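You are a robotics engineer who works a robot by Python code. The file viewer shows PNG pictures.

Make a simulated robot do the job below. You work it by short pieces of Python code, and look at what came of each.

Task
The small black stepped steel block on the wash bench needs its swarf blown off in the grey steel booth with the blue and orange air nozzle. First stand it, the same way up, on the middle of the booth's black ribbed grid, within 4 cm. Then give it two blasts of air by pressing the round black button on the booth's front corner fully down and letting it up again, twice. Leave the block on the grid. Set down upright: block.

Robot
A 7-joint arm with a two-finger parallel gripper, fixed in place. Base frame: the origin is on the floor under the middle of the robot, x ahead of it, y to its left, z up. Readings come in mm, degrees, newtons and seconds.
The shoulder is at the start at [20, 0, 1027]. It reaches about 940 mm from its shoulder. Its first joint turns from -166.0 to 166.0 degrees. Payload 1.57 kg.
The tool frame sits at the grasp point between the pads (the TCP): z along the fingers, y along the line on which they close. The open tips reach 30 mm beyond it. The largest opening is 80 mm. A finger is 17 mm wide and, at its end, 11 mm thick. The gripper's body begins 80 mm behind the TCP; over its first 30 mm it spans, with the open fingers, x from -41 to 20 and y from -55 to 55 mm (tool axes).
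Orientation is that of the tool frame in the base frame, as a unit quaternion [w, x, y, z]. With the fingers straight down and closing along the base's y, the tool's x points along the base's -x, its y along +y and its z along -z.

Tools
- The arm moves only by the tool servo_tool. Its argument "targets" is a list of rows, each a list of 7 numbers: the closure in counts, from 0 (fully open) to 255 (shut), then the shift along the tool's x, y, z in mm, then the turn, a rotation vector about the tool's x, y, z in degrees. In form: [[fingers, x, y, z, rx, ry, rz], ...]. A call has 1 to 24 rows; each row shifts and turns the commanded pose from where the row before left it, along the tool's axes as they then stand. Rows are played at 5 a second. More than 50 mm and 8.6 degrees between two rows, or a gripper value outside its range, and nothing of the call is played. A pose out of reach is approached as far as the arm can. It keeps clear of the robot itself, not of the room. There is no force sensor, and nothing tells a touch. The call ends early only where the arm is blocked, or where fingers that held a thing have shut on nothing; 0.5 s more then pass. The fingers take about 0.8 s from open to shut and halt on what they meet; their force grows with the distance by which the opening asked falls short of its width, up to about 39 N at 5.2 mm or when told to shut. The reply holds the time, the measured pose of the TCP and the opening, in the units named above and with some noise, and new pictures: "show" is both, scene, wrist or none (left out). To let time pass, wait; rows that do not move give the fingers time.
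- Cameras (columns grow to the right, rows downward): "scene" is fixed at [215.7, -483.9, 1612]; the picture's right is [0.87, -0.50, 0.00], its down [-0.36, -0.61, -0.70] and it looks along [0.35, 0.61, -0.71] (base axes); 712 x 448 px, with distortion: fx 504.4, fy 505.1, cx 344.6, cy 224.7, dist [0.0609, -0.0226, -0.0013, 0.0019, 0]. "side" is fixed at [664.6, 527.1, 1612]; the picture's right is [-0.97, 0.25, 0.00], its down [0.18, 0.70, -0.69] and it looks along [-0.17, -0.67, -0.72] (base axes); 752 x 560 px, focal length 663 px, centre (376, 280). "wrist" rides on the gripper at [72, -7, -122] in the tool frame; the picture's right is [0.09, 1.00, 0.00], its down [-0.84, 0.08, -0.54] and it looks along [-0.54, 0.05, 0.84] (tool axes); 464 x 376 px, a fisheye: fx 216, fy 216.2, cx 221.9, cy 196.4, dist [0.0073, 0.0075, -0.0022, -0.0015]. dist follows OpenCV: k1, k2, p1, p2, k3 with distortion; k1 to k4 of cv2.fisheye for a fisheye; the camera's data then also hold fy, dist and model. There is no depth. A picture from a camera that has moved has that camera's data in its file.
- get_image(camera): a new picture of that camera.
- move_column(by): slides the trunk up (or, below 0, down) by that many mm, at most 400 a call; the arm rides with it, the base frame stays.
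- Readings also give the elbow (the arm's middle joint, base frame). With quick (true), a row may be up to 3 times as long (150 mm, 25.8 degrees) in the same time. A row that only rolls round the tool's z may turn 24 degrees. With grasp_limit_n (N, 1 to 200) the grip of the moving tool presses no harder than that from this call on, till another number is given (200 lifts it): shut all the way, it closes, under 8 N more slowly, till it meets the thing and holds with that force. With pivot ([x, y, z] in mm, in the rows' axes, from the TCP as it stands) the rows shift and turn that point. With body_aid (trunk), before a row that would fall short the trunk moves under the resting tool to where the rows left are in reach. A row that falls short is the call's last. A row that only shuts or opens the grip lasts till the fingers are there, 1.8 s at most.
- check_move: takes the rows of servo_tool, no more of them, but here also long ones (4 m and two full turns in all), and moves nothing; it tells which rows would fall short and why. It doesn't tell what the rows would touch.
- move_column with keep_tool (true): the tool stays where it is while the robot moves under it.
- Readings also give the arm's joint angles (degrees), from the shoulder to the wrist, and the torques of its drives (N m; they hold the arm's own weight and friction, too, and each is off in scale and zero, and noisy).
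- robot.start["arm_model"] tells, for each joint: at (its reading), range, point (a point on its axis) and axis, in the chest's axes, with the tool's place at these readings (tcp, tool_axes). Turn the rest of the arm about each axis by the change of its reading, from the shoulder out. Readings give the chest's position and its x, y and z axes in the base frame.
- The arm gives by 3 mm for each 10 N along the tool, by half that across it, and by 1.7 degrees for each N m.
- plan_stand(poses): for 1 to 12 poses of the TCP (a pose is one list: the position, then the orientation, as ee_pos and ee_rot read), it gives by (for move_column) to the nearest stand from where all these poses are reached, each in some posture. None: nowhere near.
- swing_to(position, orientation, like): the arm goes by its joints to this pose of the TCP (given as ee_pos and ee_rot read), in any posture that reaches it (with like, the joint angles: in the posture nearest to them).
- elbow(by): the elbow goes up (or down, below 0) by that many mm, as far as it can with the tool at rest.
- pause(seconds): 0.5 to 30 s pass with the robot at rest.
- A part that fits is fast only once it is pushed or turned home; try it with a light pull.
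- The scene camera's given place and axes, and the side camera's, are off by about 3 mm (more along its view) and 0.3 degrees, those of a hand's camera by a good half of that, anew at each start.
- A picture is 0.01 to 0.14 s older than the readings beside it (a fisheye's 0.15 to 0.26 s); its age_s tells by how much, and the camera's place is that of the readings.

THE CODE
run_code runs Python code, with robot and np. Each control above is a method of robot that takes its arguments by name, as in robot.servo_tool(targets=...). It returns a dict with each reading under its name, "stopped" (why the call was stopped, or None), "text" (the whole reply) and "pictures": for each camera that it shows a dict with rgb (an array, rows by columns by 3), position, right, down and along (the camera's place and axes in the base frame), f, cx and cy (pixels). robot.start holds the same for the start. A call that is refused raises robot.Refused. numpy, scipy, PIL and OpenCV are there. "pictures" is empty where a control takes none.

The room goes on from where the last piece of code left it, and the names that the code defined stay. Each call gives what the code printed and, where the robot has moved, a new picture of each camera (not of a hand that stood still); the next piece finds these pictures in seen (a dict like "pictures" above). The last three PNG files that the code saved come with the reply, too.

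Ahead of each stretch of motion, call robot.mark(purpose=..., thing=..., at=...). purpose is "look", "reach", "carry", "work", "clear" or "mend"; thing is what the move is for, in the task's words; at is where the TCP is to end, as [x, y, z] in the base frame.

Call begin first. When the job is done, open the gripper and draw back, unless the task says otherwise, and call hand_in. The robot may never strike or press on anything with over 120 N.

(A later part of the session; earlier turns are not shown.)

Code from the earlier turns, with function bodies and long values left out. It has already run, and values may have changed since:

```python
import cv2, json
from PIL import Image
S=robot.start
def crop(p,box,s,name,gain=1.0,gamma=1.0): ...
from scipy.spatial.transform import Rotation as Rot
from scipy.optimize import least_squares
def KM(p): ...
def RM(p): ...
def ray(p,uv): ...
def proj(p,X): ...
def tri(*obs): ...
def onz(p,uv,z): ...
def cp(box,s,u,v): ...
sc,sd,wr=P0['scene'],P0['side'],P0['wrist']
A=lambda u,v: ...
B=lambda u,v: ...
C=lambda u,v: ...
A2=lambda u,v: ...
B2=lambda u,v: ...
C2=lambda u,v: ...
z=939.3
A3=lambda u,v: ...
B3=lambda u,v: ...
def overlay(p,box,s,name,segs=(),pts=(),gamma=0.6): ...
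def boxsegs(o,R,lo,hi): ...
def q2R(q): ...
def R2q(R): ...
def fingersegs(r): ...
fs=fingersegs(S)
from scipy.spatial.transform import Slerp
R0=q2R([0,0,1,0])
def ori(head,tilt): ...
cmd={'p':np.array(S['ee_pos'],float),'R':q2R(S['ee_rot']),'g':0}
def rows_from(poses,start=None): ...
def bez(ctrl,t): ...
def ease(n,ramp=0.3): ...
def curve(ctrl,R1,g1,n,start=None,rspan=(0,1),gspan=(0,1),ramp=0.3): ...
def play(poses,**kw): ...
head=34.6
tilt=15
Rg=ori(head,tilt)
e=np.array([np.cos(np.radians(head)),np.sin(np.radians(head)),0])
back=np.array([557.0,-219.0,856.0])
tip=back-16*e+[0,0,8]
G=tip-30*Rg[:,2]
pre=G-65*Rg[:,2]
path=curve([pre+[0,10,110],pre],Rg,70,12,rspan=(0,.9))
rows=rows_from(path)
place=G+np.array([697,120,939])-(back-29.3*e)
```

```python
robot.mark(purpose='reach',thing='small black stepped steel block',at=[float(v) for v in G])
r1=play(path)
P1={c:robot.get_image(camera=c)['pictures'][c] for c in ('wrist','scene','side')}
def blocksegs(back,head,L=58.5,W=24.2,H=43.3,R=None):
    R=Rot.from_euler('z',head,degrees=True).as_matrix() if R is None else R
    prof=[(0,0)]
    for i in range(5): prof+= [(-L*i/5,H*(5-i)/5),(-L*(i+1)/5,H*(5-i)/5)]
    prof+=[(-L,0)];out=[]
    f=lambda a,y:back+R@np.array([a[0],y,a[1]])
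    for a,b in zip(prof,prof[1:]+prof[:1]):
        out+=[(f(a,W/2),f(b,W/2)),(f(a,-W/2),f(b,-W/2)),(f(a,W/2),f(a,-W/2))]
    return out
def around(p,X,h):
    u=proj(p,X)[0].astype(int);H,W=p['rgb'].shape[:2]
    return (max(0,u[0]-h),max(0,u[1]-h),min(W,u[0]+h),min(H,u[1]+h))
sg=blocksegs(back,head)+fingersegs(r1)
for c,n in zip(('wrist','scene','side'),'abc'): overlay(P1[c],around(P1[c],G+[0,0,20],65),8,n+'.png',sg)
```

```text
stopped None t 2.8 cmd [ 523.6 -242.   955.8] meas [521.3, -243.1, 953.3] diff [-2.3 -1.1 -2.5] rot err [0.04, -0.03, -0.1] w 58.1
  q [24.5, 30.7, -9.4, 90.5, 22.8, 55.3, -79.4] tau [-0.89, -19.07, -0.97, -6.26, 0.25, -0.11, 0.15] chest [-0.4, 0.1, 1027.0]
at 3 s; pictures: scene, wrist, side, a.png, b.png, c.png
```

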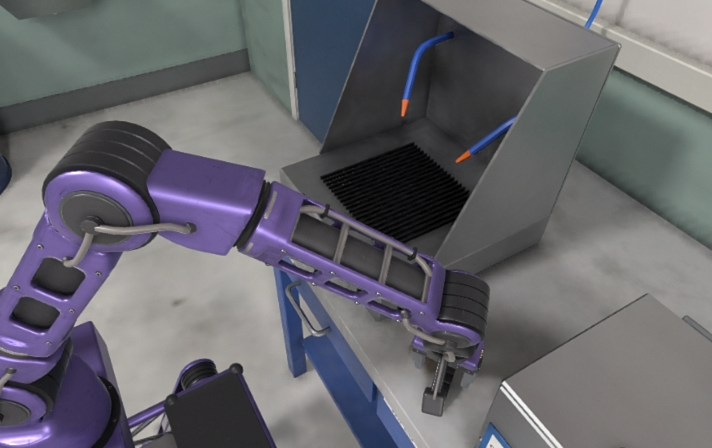

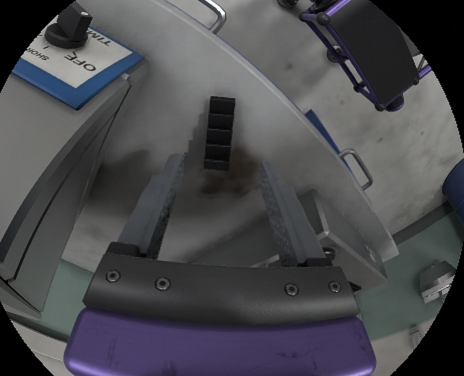

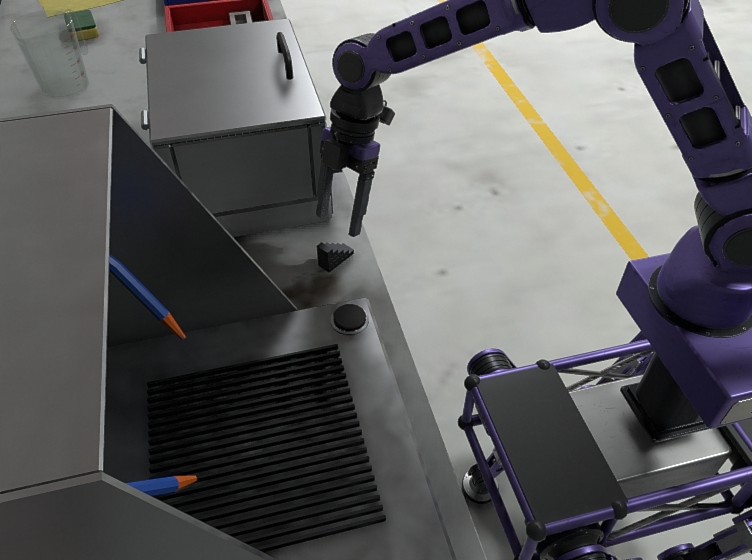

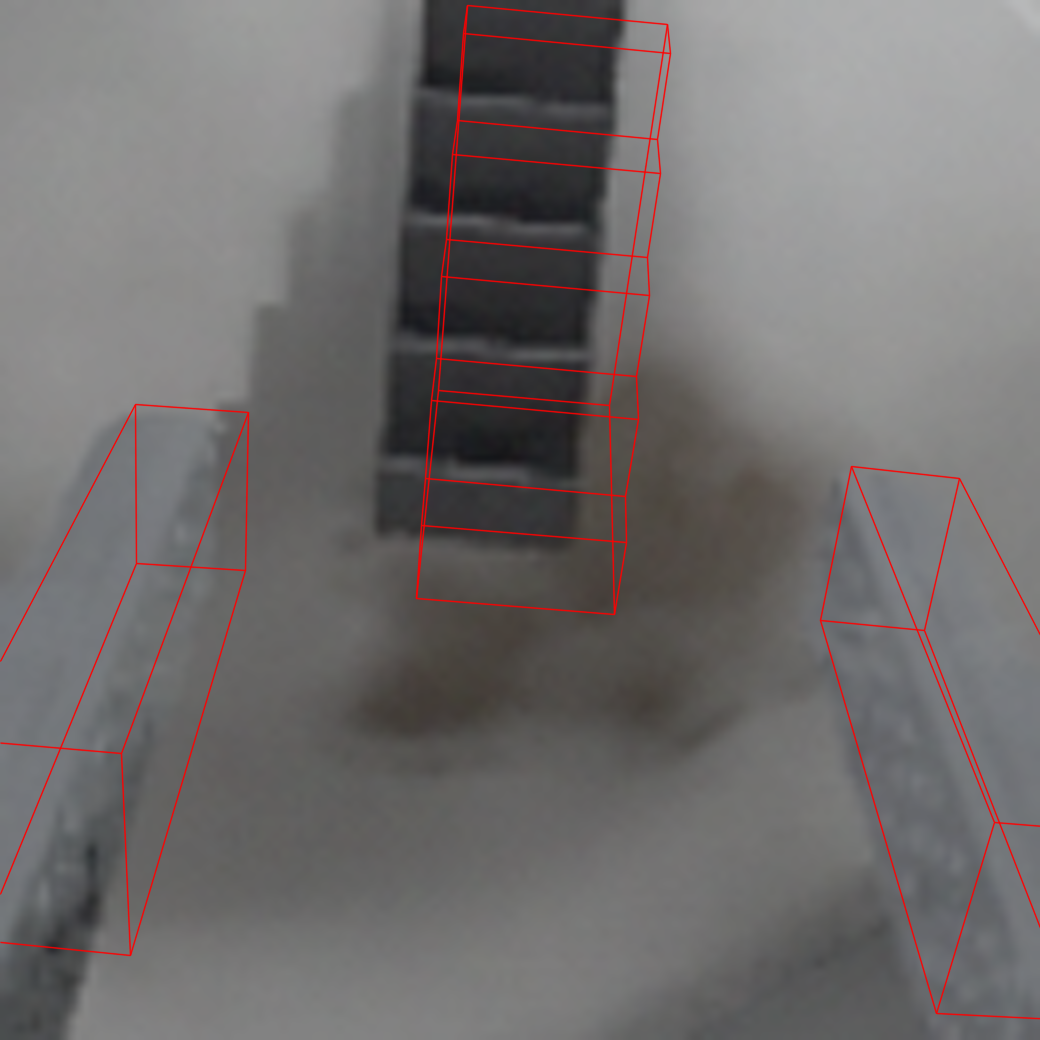

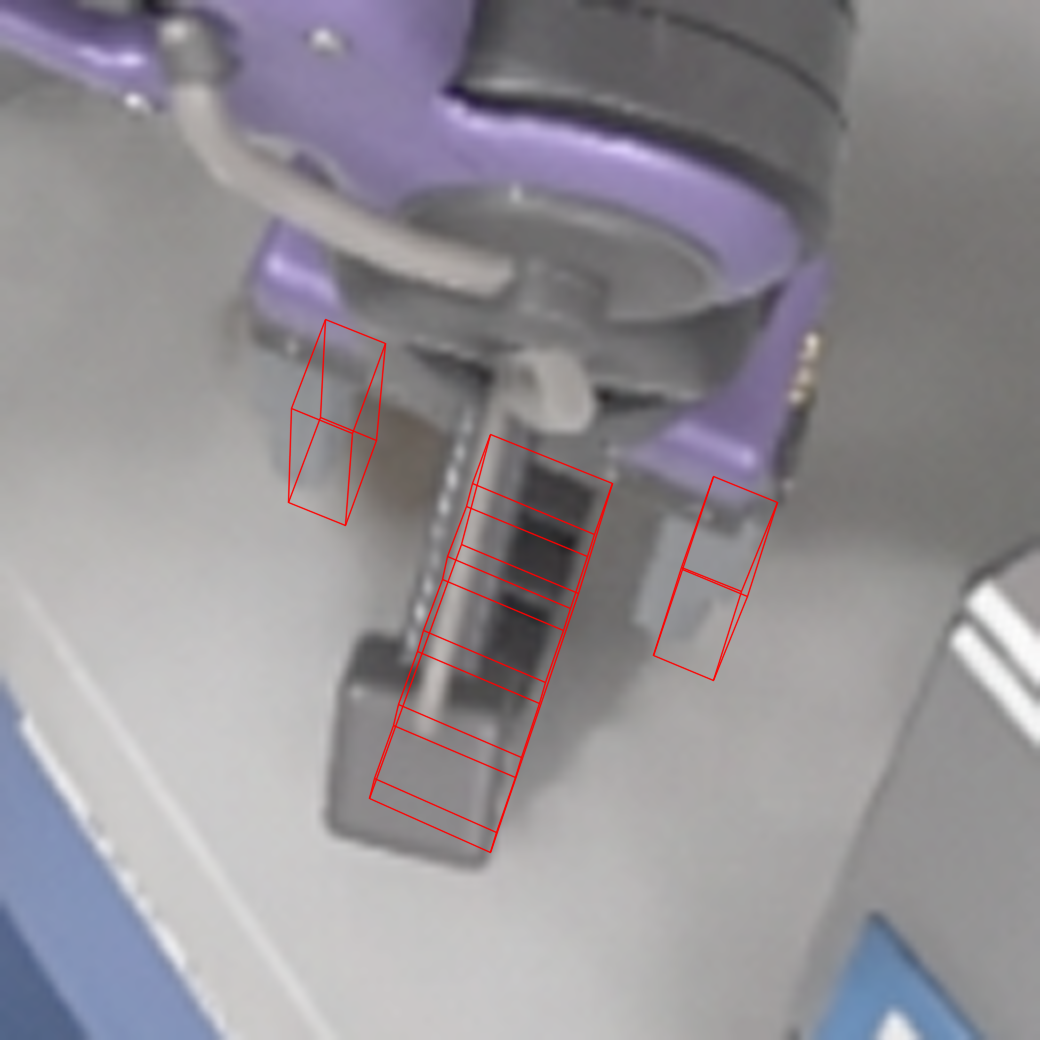

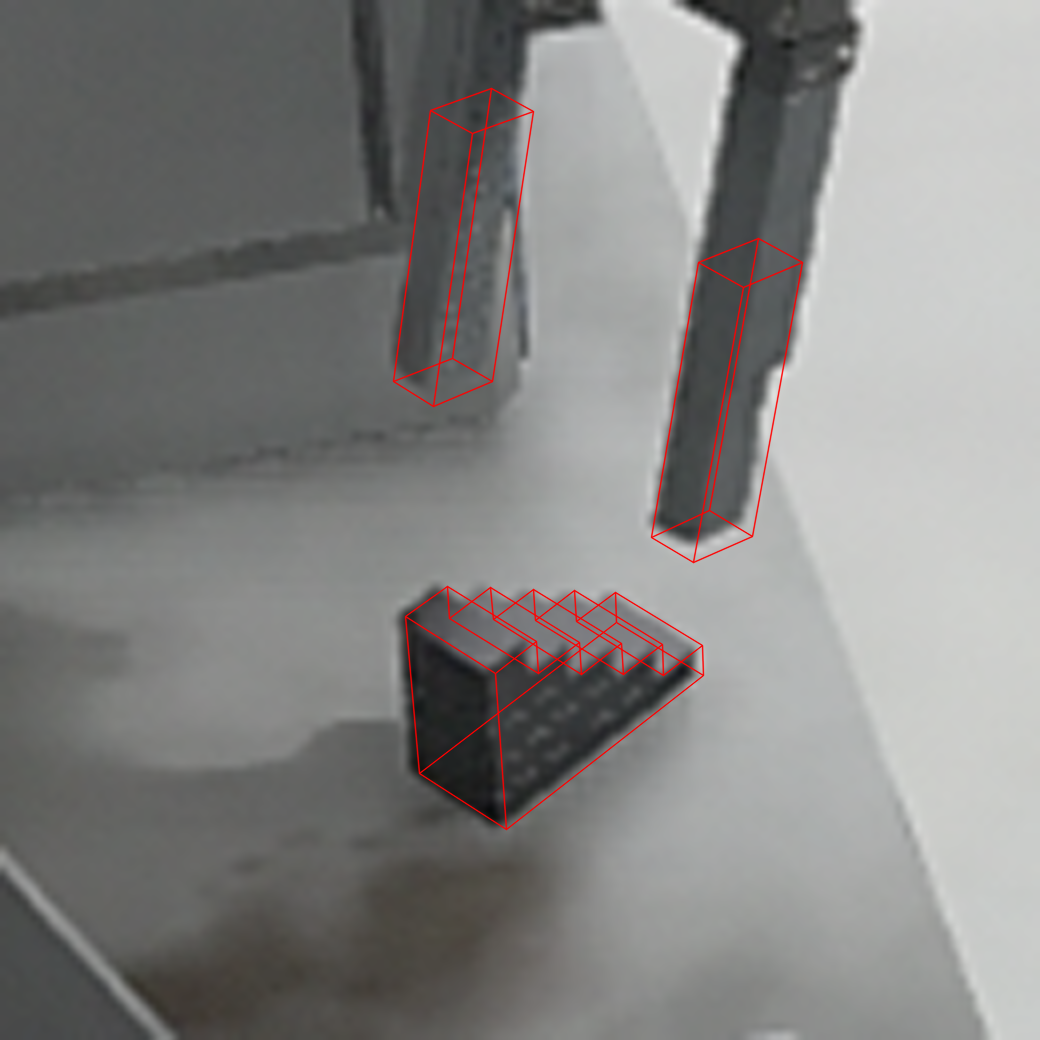

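```python
def avg(n=8,cam='wrist'):
    rs=[robot.get_image(camera=cam) for _ in range(n)]
    p=dict(rs[0]['pictures'][cam])
    p['rgb']=np.mean([r['pictures'][cam]['rgb'] for r in rs],0).astype(np.uint8)
    for k in('position','right','down','along'): p[k]=np.mean([r['pictures'][cam][k] for r in rs],0)
    return rs,p
rs,w1=avg()
print(rs[0]['text'])
print(np.array([r['pictures']['wrist']['position'] for r in rs]))
crop(w1,(160,85,290,200),8,'a.png',gamma=0.55)
```

```text
taken
[[ 444.  -306.7 1053.7]
 [ 444.  -306.7 1053.7]
 [ 444.  -306.7 1053.7]
 [ 444.  -306.7 1053.7]
 [ 444.  -306.7 1053.7]
 [ 444.  -306.7 1053.7]
 [ 444.  -306.7 1053.7]
 [ 444.  -306.7 1053.7]]
at 3 s; pictures: a.png
```

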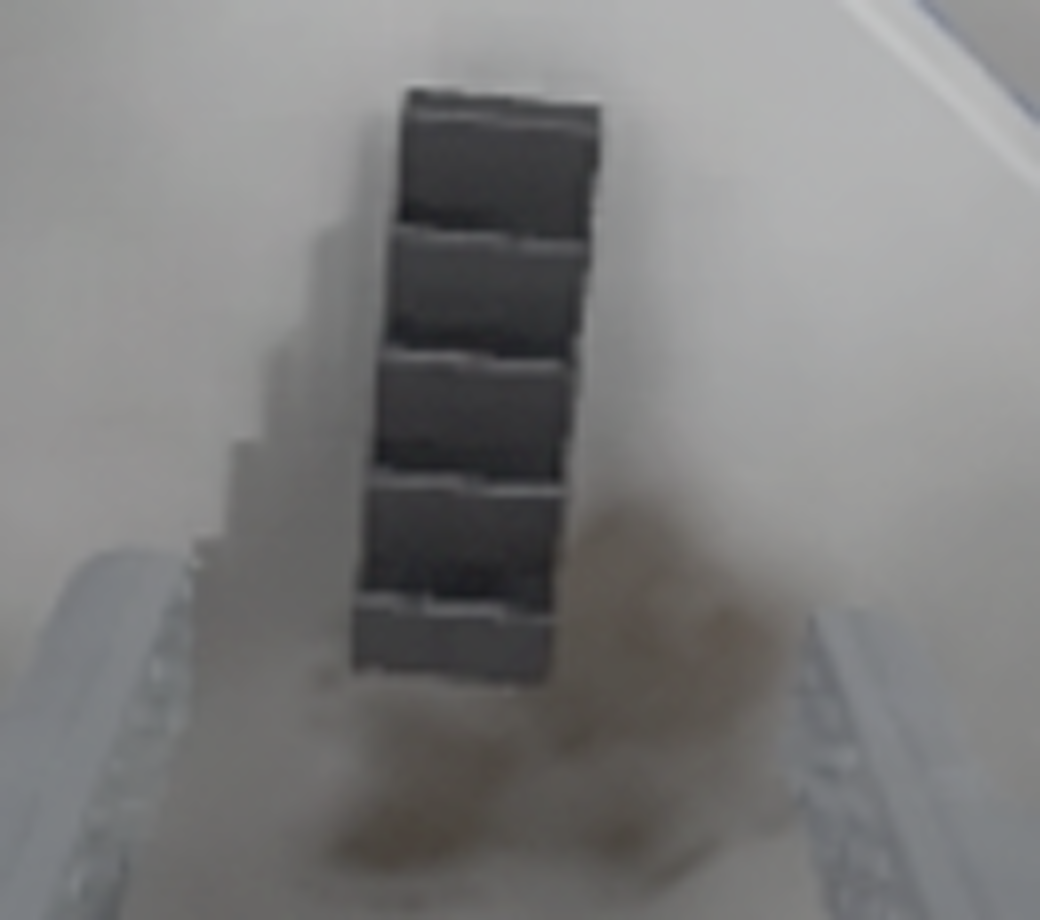

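```python
D=lambda u,v:(w1,cp((160,85),8,u,v))
pts={'tbL':(D(550,686),B(397,397),A(428,205)),'tbR':(D(352,669),B(263,313),A(610,282)),'tfL':(D(553,614),B(452,350),A(405,283)),'tfR':(D(356,597),B(320,262),A(583,355)),'lfL':(D(600,127),B(708,358),A(255,725)),'lfR':(D(403,111),B(578,278),A(437,803)),'bfL':(D(600,105),B(708,398),A(245,750))}
n_=np.array([-e[1],e[0],0])
for k,o in pts.items():
    X,r=tri(o[0],o[1]);X2=onz(*o[0],{'t':899.3,'l':864.6,'b':856}[k[0]])
    print(k,X,r,np.array([(X-back)@e,(X-back)@n_]),'| fixed z',np.array([(X2-back)@e,(X2-back)@n_]))
o=np.array(r1['ee_pos']);R=q2R(r1['ee_rot'])
print('cam in tool',R.T@(w1['position']-o), 'vs cmd', R.T@(w1['position']-cmd['p']))
for uv in (D(196,565),D(810,615)):
    c,d=ray(*uv);c=R.T@(c-o);d=R.T@d;print('finger inner corner',c+d*(29-c[2])/d[2])
```

```text
tbL [ 550.1 -215.9  892.8] [0.3, 0.3] [-3.9  6.5] | fixed z [-9.8  6.1]
tbR [ 563.9 -236.   892.7] [0.3, 0.3] [ -4.  -17.9] | fixed z [ -9.9 -17.3]
tfL [ 541.3 -223.   892.6] [0.2, 0.2] [-15.2   5.7] | fixed z [-20.6   5.3]
tfR [ 554.5 -242.7  893.3] [0.7, 0.7] [-15.5 -18.1] | fixed z [-20.7 -17.2]
lfL [ 501.7 -249.5  857.4] [0.0, 0.0] [-62.8   6.3] | fixed z [-65.8   5.8]
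lfR [ 515.3 -268.9  857.9] [0.4, 0.4] [-62.6 -17.4] | fixed z [-65.6 -16.8]
bfL [ 501.8 -249.4  849.9] [0.2, 0.2] [-62.7   6.4] | fixed z [-65.2   6.1]
cam in tool [  70.2   -8.6 -122.8] vs cmd [  73.3   -8.2 -121.1]
finger inner corner [  7.  -31.6  29. ]
finger inner corner [ 7.4 27.4 29. ]
at 3 s; pictures: none, as the robot has not moved
```

```python
Rw=(q2R(S['ee_rot']).T@RM(wr).T+q2R(r1['ee_rot']).T@RM(w1).T)/2
print(np.round(Rw.T,4).tolist()); Rw=Rot.from_matrix(Rw).as_matrix()
tw=np.array([72,-7,-122.])
def posemean(r,w):
    R=q2R(r['ee_rot']);return ((np.array(r['ee_pos'])+w['position']-R@tw)/2,R)
poses=[posemean(S,wr),posemean(r1,w1)]
print(poses[0][0],poses[1][0])
# observations: (camera, pose index, landmark or ('tool',xyz), uv, sigma)
OBS=[]
def name_of(p): return ('scene',0) if p is sc else ('side',0) if p is sd else ('wrist',0) if p is wr else ('wrist',1)
LM={}
def addlm(k,*obs,sig=0.6):
    LM[k]=tri(*obs)[0]
    for p,uv in obs: OBS.append((*name_of(p),k,np.array(uv),sig))
for k,o in pts.items():
    ex={'tbR':[C(315,605)],'bfL':[C(335,240)]}.get(k,[])
    addlm(k,*o,*ex)
addlm('btn',A2(494,680),B2(919,183),C2(200,230))
addlm('gFR',A2(494,602),B2(870,298),C2(309,294))
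addlm('gFL',A2(245,308),B2(1060,985),C2(877,356))
addlm('cFR',A2(478,787),B2(982,112),C2(108,138))
addlm('nR',A2(785,247),B2(260,270));addlm('nL',A2(571,66),B2(312,833))
addlm('roof',A3(786,178),B3(247,232),sig=1);addlm('bx1',A3(683,953),B3(714,256),sig=1);addlm('bx2',A3(1043,734),B3(332,310),sig=1)
def addfinger(cam,p,i,r,sign,off):
    t=np.array([0,sign*(r['gripper_width']/2+5.5),30]);X=np.array(r['ee_pos'])+q2R(r['ee_rot'])@t
    OBS.append((cam,i,t,proj(p,X)[0]+np.array(off),0.7))
addfinger('scene',sc,0,S,-1,(-26/9,6/9));addfinger('scene',sc,0,S,1,(-23/9,8/9))
addfinger('side',sd,0,S,1,(9/8,-1));addfinger('side',sd,0,S,-1,(1,-5/8))
addfinger('side',sd,1,r1,1,(-.5,-11/8));addfinger('side',sd,1,r1,-1,(-.25,-1))
addfinger('scene',sc,1,r1,1,(-22/8,-31/8));addfinger('scene',sc,1,r1,-1,(-21/8,-4))
OBS.append(('wrist',1,np.array([7.5,-29.05,29.5]),np.array(D(196,565)[1]),1.2));OBS.append(('wrist',1,np.array([7.5,29.05,29.5]),np.array(D(810,615)[1]),1.2))
def solve():
    keys=list(LM);npz=len(poses)
    def build(x):
        cams={}
        for j,(c,p) in enumerate((('scene',sc),('side',sd))):
            d=x[6*j:6*j+6];q=dict(p);M=RM(p).T
            q['position']=p['position']+M@(d[:3]*[3,3,7]);M=M@Rot.from_rotvec(d[3:]*.3,degrees=True).as_matrix()
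            q['right'],q['down'],q['along']=M.T;cams[c]=q
        d=x[12:18];t=tw+Rw@(d[:3]*[1.7,1.7,3.5]);M=Rw@Rot.from_rotvec(d[3:]*.2,degrees=True).as_matrix()
        ps=[]
        for i,(o,R) in enumerate(poses):
            d=x[18+6*i:24+6*i];o=o+d[:3]*.8;R=R@Rot.from_rotvec(d[3:]*.12,degrees=True).as_matrix();ps.append((o,R))
            q=dict(wr);q['position']=o+R@t;q['right'],q['down'],q['along']=(R@M).T;cams['wrist',i]=q
        L={k:LM[k]+x[18+6*npz+3*j:21+6*npz+3*j] for j,k in enumerate(keys)}
        return cams,ps,L,(t,M)
    def res(x):
        cams,ps,L,_=build(x);out=[x[:18+6*npz]]
        for c,i,k,uv,s in OBS:
            X=L[k] if isinstance(k,str) else ps[i][0]+ps[i][1]@k
            out.append((proj(cams[(c,i) if c=='wrist' else c],X)[0]-uv)/s)
        return np.concatenate(out)
    s=least_squares(res,np.zeros(18+6*npz+3*len(keys)),loss='soft_l1',f_scale=2)
    sig=np.sqrt(np.diag(np.linalg.inv(s.jac.T@s.jac)))
    print('prior',s.x[:18+6*npz]);print('rms',np.sqrt(np.mean(s.fun[18+6*npz:]**2)))
    out=build(s.x)
    for j,k in enumerate(keys):print(k,out[2][k],sig[18+6*npz+3*j:21+6*npz+3*j])
    return out
cams,ps,L,WC=solve();print([p[0] for p in ps])
```

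```text
[[0.0938, 0.9955, 0.0007], [-0.8365, 0.0792, -0.5423], [-0.5399, 0.0503, 0.8402]]
[ 486.2   31.7 1197.2] [ 522.4 -243.3  953.9]
prior [ 0.6 -0.3 -1.4 -0.7  0.4  0.2 -0.4 -0.2 -0.2 -0.4  0.1  0.4  0.   1.1
  0.3 -0.4  0.2  0.4 -0.6  0.1 -0.8 -0.3  0.3  0.1  0.4  0.1  0.6  0.
 -0.3 -0. ]
rms 0.39646750180081863
tbL [ 551.2 -213.4  893.3] [1.  1.  1.4]
tbR [ 564.9 -233.8  893.2] [1.  1.  1.3]
tfL [ 542.2 -220.6  893. ] [1.  1.  1.4]
tfR [ 555.3 -240.3  893.7] [1.1 1.  1.4]
lfL [ 502.7 -247.2  857.6] [1.  1.  1.6]
lfR [ 516.3 -266.7  858. ] [1.  1.  1.6]
bfL [ 502.7 -246.9  850. ] [1.  1.  1.5]
btn [554.8 -40.7 939.1] [1.  1.  1.4]
gFR [580.6   0.1 935.5] [1.  1.1 1.4]
gFL [581.1 236.7 935.8] [1.3 1.5 1.7]
cFR [523.8 -78.1 926.2] [1.  1.1 1.4]
nR [ 753.6   34.1 1045.8] [1.3 1.4 1.4]
nL [ 752.5  204.5 1044.3] [1.5 1.7 1.7]
roof [ 769.1  -77.  1269.9] [1.6 1.8 1.5]
bx1 [ 522.4 -333.2 1060.5] [1.4 1.5 1.8]
bx2 [ 776.9 -332.5 1061.1] [1.8 1.7 1.9]
[array([ 485.7,   31.8, 1196.5]), array([ 522.7, -243.3,  954.4])]
at 3 s; pictures: none, as the robot has not moved
```

```python
cmd['p']=np.array([522.6,-243.0,954.6])
back=np.array([558.0,-223.6,850.0])
G=back-16*e+[0,0,8]-30*Rg[:,2];print(G)
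robot.mark(purpose='reach',thing='small black stepped steel block',at=[float(v) for v in G])
path=curve([G-35*Rg[:,2],G],Rg,70,5)
path+=[(G,Rg,70),(G,Rg,255)]
r2=play(path)
P2={c:robot.get_image(camera=c)['pictures'][c] for c in ('wrist','scene','side')}
def cal(P,r):
    out={c:dict(cams[c],rgb=P[c]['rgb']) for c in ('scene','side')}
    o,R=posemean(r,P['wrist']);q=dict(P['wrist']);q['position']=o+R@WC[0];q['right'],q['down'],q['along']=(R@WC[1]).T;out['wrist']=q
    return out
Q2=cal(P2,r2)
sg=blocksegs(back,head)+fingersegs(r2)
for c,n in zip(('wrist','side'),'ab'): overlay(Q2[c],around(Q2[c],G-[0,0,15],65),7,n+'.png',sg)
```

```text
[ 538.4 -237.1  887. ]
stopped None t 4.8 cmd [ 538.4 -237.1  887. ] meas [538.2, -237.2, 886.6] diff [-0.2 -0.1 -0.4] rot err [0.04, -0.03, -0.1] w 25.0
  q [24.6, 37.2, -7.3, 91.5, 24.6, 47.7, -80.9] tau [-0.74, -20.14, -0.89, -5.95, 0.26, -0.09, 0.1] chest [-0.4, 0.1, 1027.0]
at 5 s; pictures: scene, wrist, side, a.png, b.png
```

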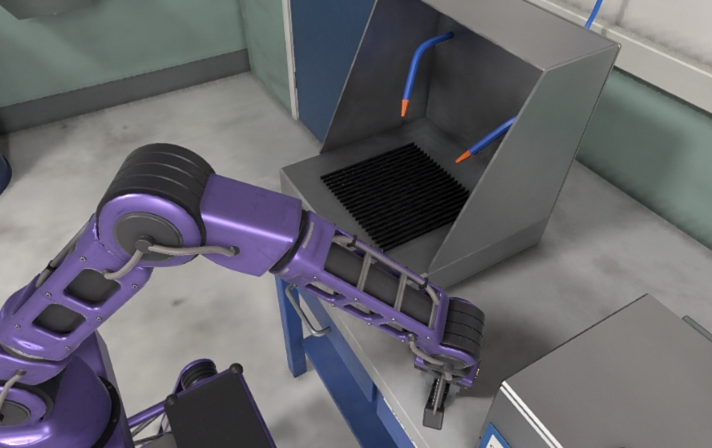

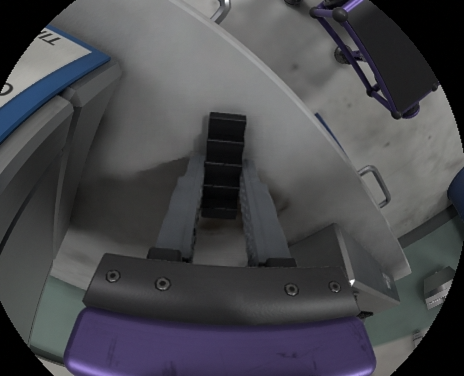

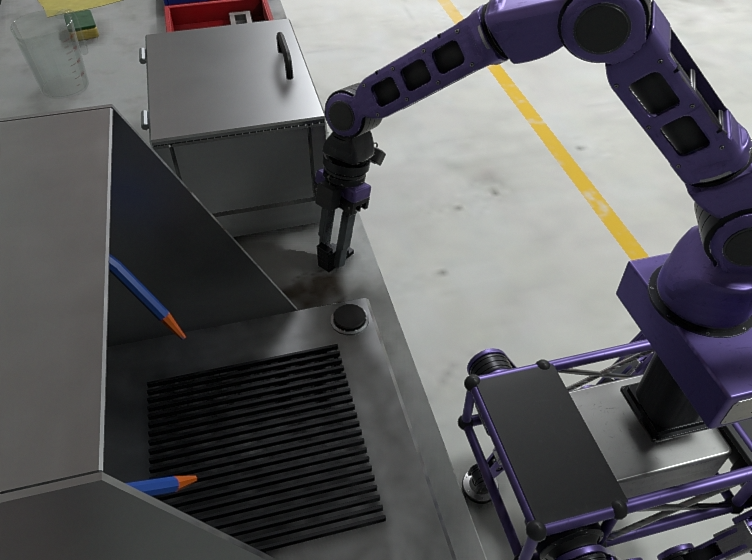

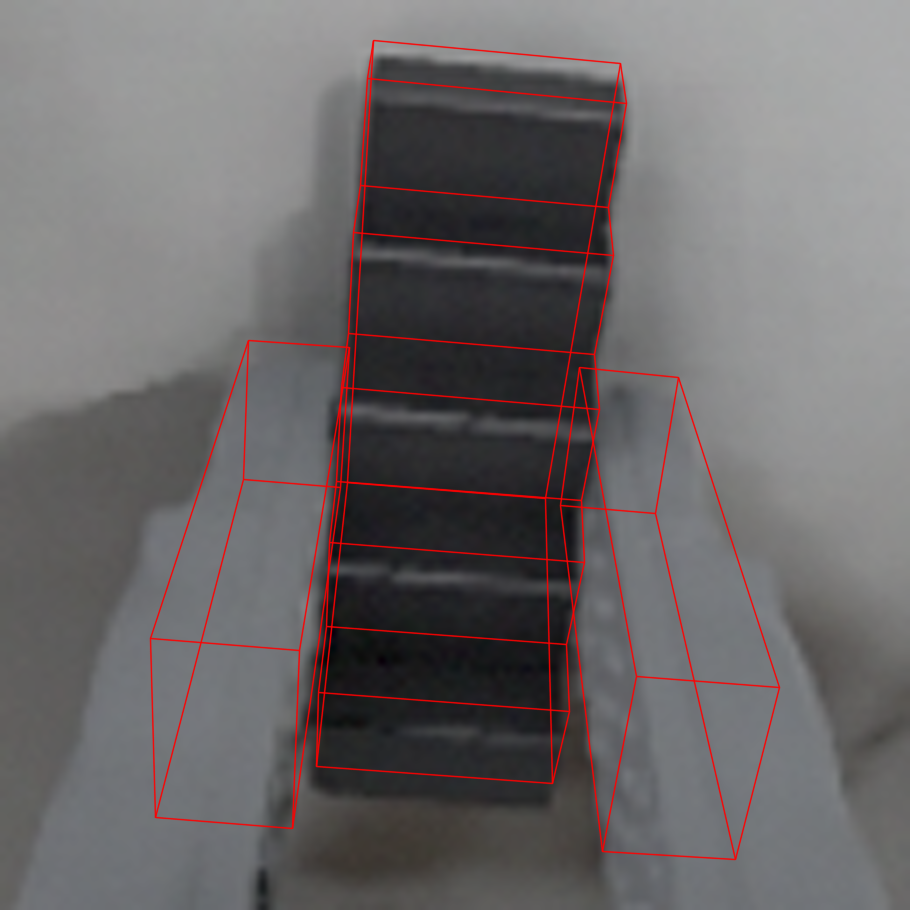

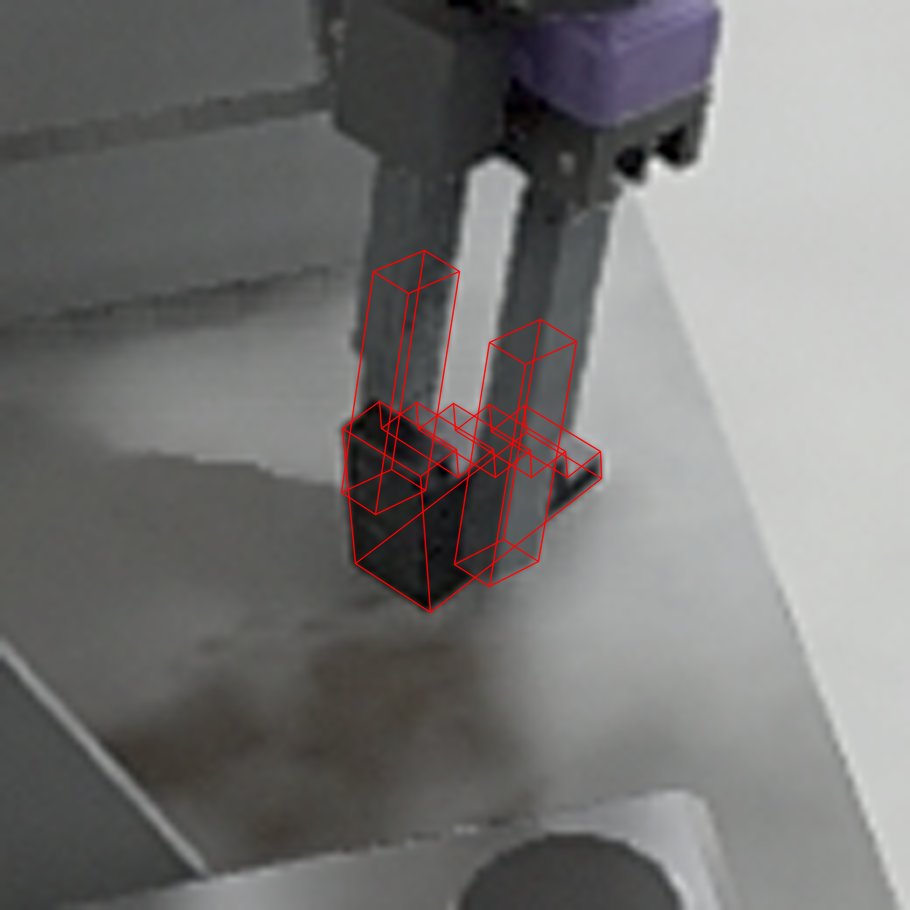

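```python
BL=onz(cams['scene'],A2(614,172)[1],935.6);BR=onz(cams['side'],B2(108,452)[1],935.6)
gc=(BL+BR+L['gFR']+L['gFL'])/4;print(BL,BR,gc)
bc=back-29.3*e
place=G+gc-bc;print(place)
path=curve([[520,-245,1075],[490,-130,1030],[520,90,1020],[690,120,1050],place+[0,0,14]],Rg,255,19,ramp=.28)
for p,_,_ in path: print(p,'bottom',round(p[2]-37),'wall x at block',round(620+(p[2]-37-928)*149/342))
rows=rows_from(path);print(np.linalg.norm(np.array(rows)[:,1:4],axis=1))
print(robot.check_move(targets=rows)['text'])
```

```text
[817.  236.5 935.6] [820.3  -0.8 935.6] [699.8 118.1 935.6]
[704.3 121.3 972.6]
[ 538.1 -237.2  890.7] bottom 854 wall x at block 588
[ 536.9 -237.4  901.9] bottom 865 wall x at block 593
[ 534.7 -236.8  920.5] bottom 884 wall x at block 601
[ 531.1 -233.1  946.3] bottom 909 wall x at block 612
[ 525.7 -221.1  977.2] bottom 940 wall x at block 625
[ 520.3 -193.5 1005.1] bottom 968 wall x at block 637
[ 519.  -156.8 1020.2] bottom 983 wall x at block 644
[ 522.2 -117.7 1027.3] bottom 990 wall x at block 647
[ 529.9  -78.7 1030.3] bottom 993 wall x at block 648
[ 541.7  -40.6 1031.2] bottom 994 wall x at block 649
[ 557.7   -4.  1031. ] bottom 994 wall x at block 649
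[ 578.2   30.2 1030. ] bottom 993 wall x at block 648
[ 603.1   61.3 1028.2] bottom 991 wall x at block 648
[ 632.6   88.  1024.9] bottom 988 wall x at block 646
[ 660.5  106.  1019.4] bottom 982 wall x at block 644
[ 683.2  116.  1010.9] bottom 974 wall x at block 640
[697.6 120.1 999.8] bottom 963 wall x at block 635
[703.3 121.1 990.2] bottom 953 wall x at block 631
[704.3 121.3 986.6] bottom 950 wall x at block 629
[ 3.8 11.3 18.8 26.2 33.6 39.5 39.8 39.9 39.9 39.9 39.9 39.9 39.9 39.9
 33.7 26.2 18.6 11.2  3.8]
every row is in reach
at 5 s; pictures: scene, wrist, side
```

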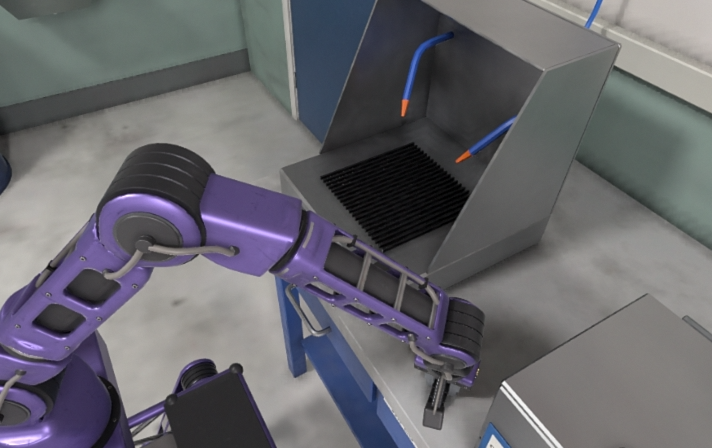

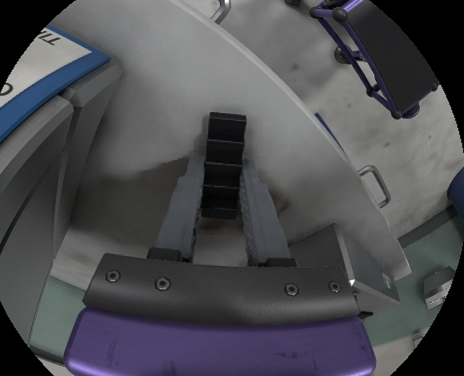

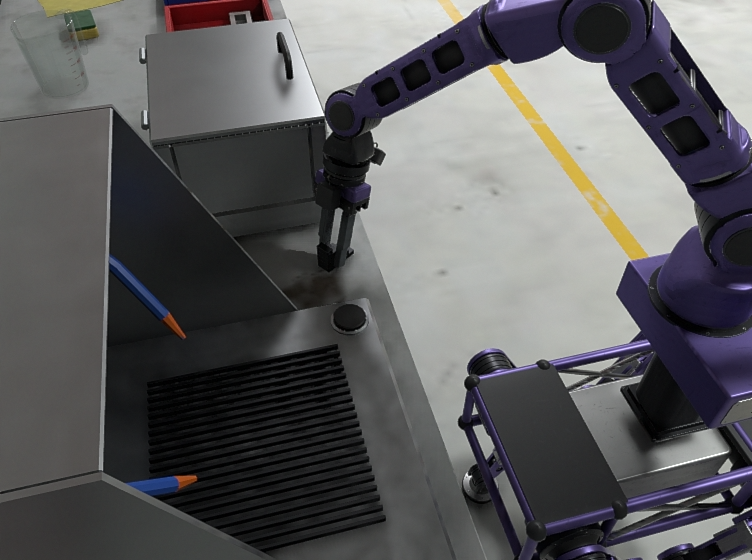

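```python
robot.mark(purpose='carry',thing='small black stepped steel block',at=[float(v) for v in place])
r3=play(path)
P3={c:robot.get_image(camera=c)['pictures'][c] for c in ('wrist','scene','side')}
Q3=cal(P3,r3)
o3=posemean(r3,P3['wrist'])[0];o2=posemean(r2,P2['wrist'])[0];print(o2,o3)
gs=[L['gFR'],L['gFL'],BL,BR]
sg=blocksegs(back+o3-G,head)+fingersegs(r3)
overlay(Q3['wrist'],(0,0,464,300),3,'a.png',blocksegs(back+o3-G,head),pts=gs+[L['btn'],L['cFR'],gc])
for c,n in zip(('scene','side'),'bc'): overlay(Q3[c],around(Q3[c],o3-[0,0,15],60),7,n+'.png',sg,gamma=.45)
```

```text
stopped None t 9.1 cmd [704.3 121.3 986.6] meas [704.7, 121.3, 984.9] diff [ 0.4  0.  -1.7] rot err [0.15, 0.01, -0.09] w 25.0
  q [-9.5, 48.4, -3.4, 53.5, 10.3, 65.1, -30.3] tau [-0.8, -26.25, -0.45, -8.07, 0.28, -0.44, 0.11] chest [-0.2, 0.1, 1027.3]
[ 538.5 -236.8  887.1] [705.3 122.  986.4]
at 9 s; pictures: scene, wrist, side, a.png, b.png, c.png
```

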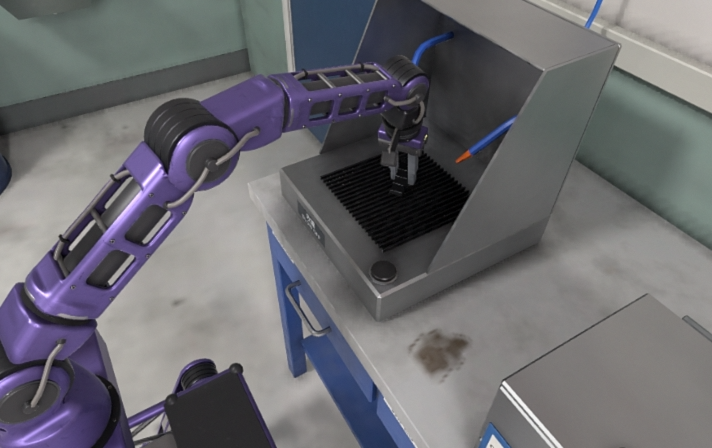

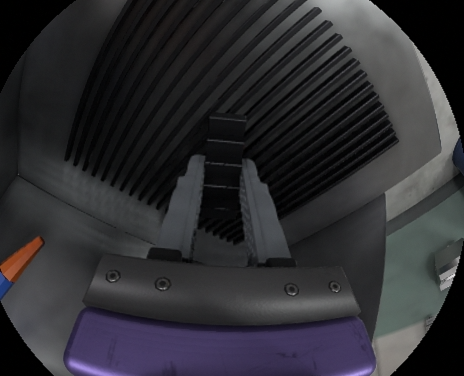

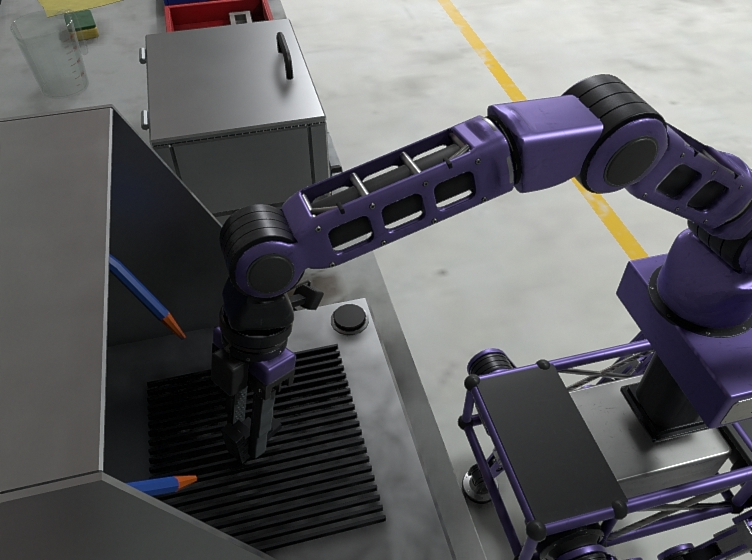

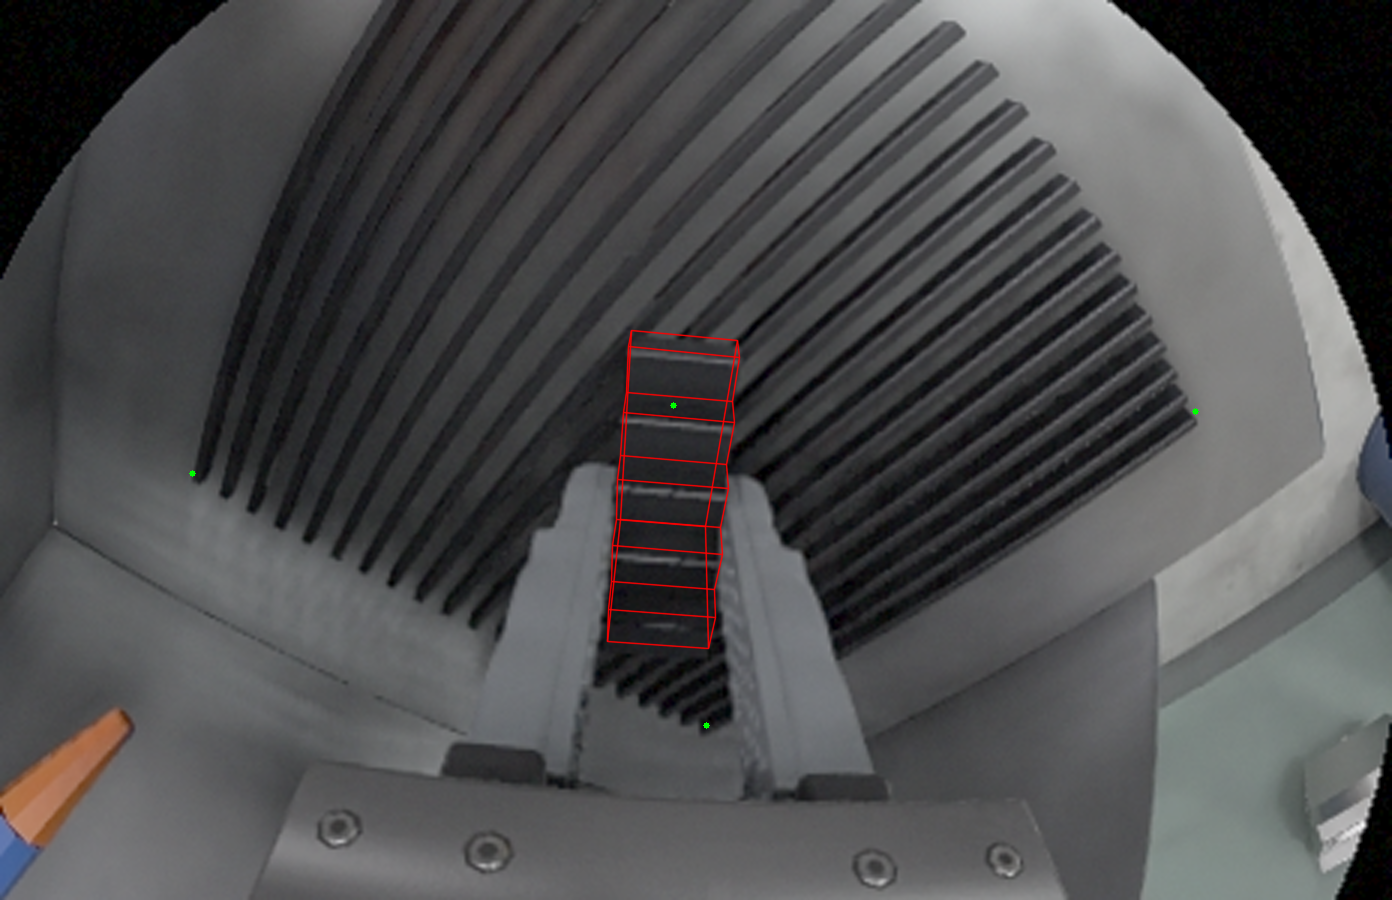

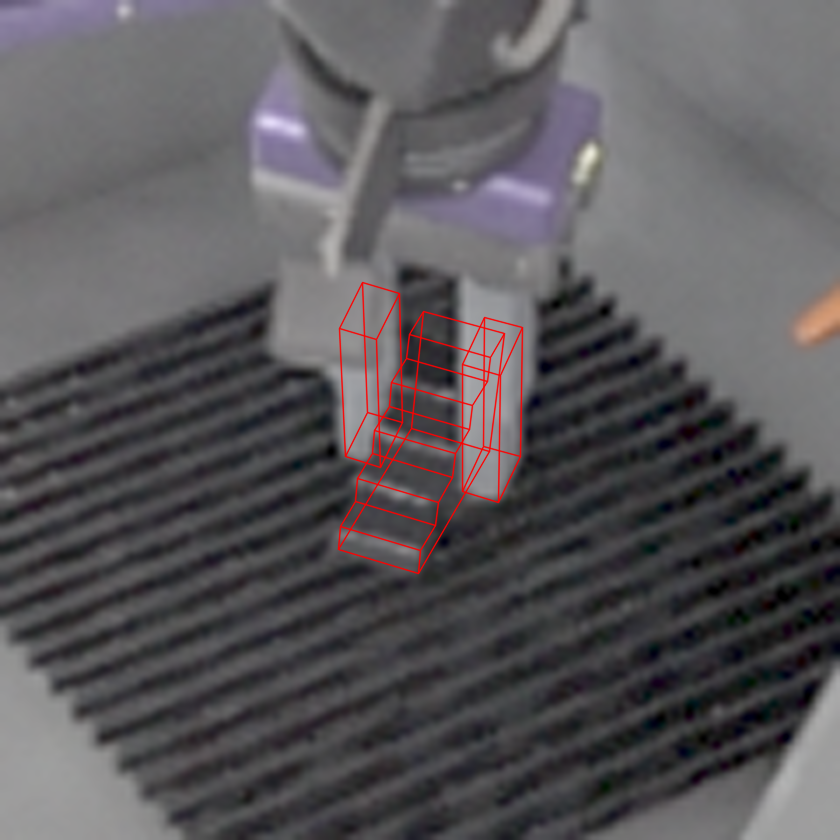

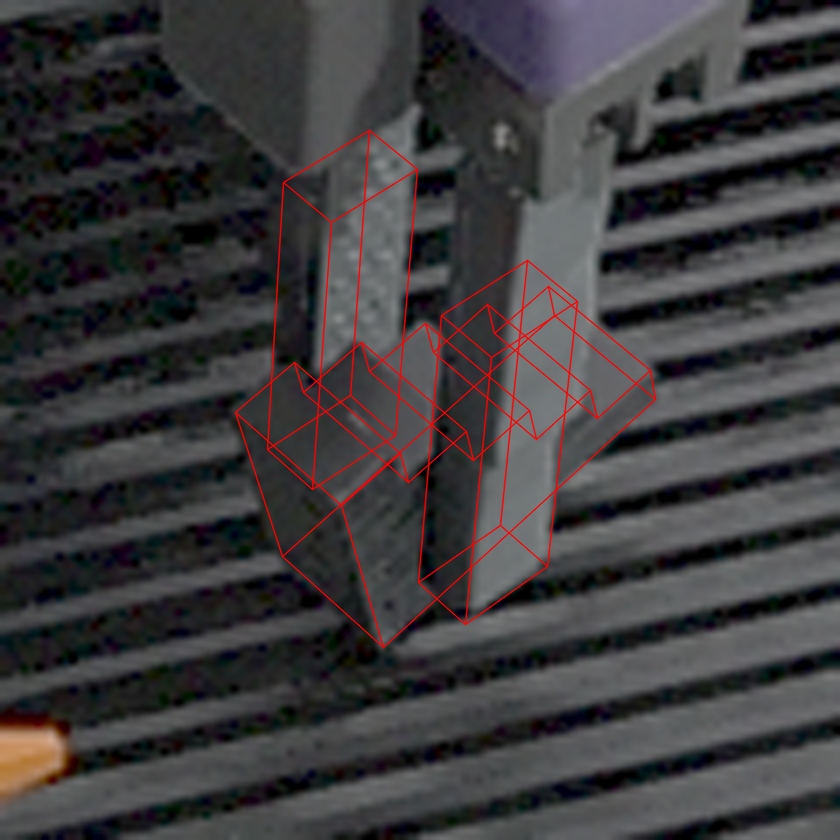

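```python
robot.mark(purpose='carry',thing='small black stepped steel block',at=[float(v) for v in place-[0,0,.8]])
r4=play(curve([place-[0,0,.8]],Rg,255,4))
```

```text
stopped None t 10.1 cmd [704.3 121.3 971.8] meas [704.1, 121.7, 974.2] diff [-0.2  0.4  2.4] rot err [-0.07, -0.06, -0.12] w 25.0
  q [-9.5, 48.6, -3.4, 55.0, 10.3, 63.3, -30.6] tau [-0.46, -20.8, -0.43, -6.36, 0.21, 0.05, 0.16] chest [-0.6, 0.1, 1027.5]
at 10 s; pictures: scene, wrist, side
```

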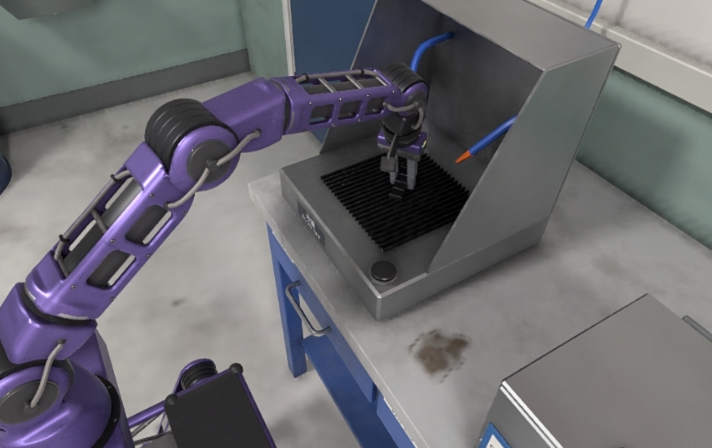

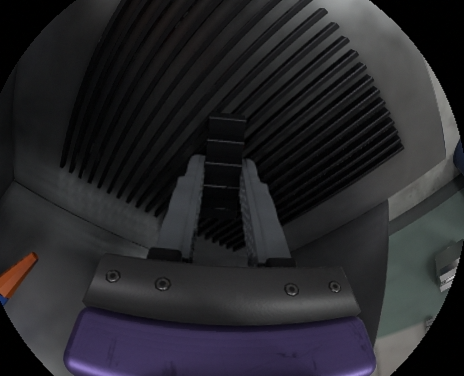

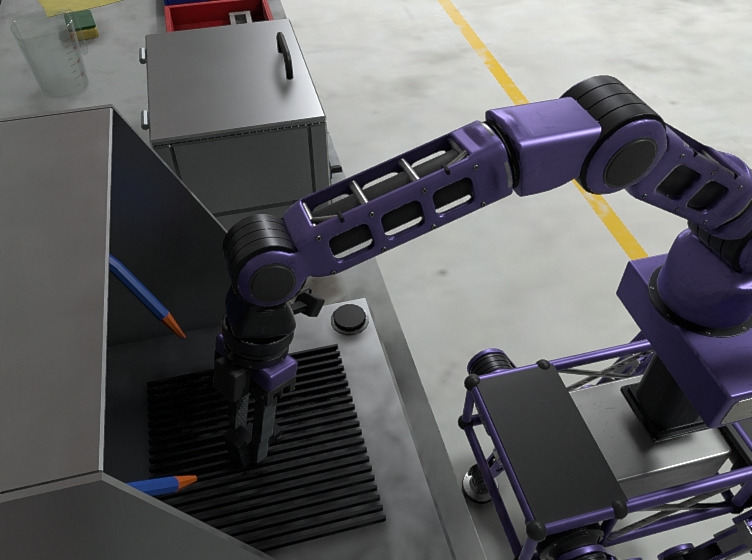

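```python
up=cmd['p']-68*Rg[:,2]
robot.mark(purpose='clear',thing='small black stepped steel block',at=[float(v) for v in up])
path=[(cmd['p'].copy(),Rg,90)]+curve([up],Rg,90,4,start=dict(cmd,g=90))
r5=play(path,show='wrist')
Image.fromarray(r5['pictures']['wrist']['rgb']).resize((928,752)).save('c.png')
btn=L['btn'].copy();Rb=ori(20,0)
hov=btn+[0,0,30+12]
path=curve([[640,75,1055],[556,-38,1050],hov],Rb,255,9,rspan=(0,.9),gspan=(.1,.8))
if r5['stopped'] is None and r5['gripper_width']>45:
    robot.mark(purpose='reach',thing='round black button',at=[float(v) for v in hov])
    r6=play(path)
    P6={c:robot.get_image(camera=c)['pictures'][c] for c in ('wrist','scene','side')}
    Q6=cal(P6,r6)
    circ=lambda c,r:[c+r*np.array([np.cos(a),np.sin(a),0]) for a in np.linspace(0,2*np.pi,17)]
    for c,n in zip(('wrist','side'),'ab'): overlay(Q6[c],around(Q6[c],btn,50),8,n+'.png',fingersegs(r6),pts=circ(btn,20)+[btn])
```

```text
stopped None t 11.9 cmd [ 689.8  111.3 1037.5] meas [689.1, 112.1, 1039.0] diff [-0.7  0.8  1.5] rot err [-0.07, -0.06, -0.12] w 51.7
  q [-8.8, 43.7, -3.3, 53.5, 9.8, 69.7, -30.3] tau [-0.51, -22.01, -0.47, -7.48, 0.16, -0.11, 0.14] chest [-0.4, 0.1, 1027.3]
stopped None t 14.1 cmd [554.8 -40.7 981.1] meas [553.2, -40.4, 980.8] diff [-1.6  0.3 -0.3] rot err [0.11, 0.02, 0.15] w 0.0
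  q [-4.4, 29.3, -12.4, 87.0, 6.7, 64.5, -29.4] tau [-0.71, -18.01, -1.22, -6.48, 0.02, 0.02, 0.12] chest [-0.4, 0.1, 1027.1]
at 14 s; pictures: scene, wrist, side, c.png, a.png, b.png
```

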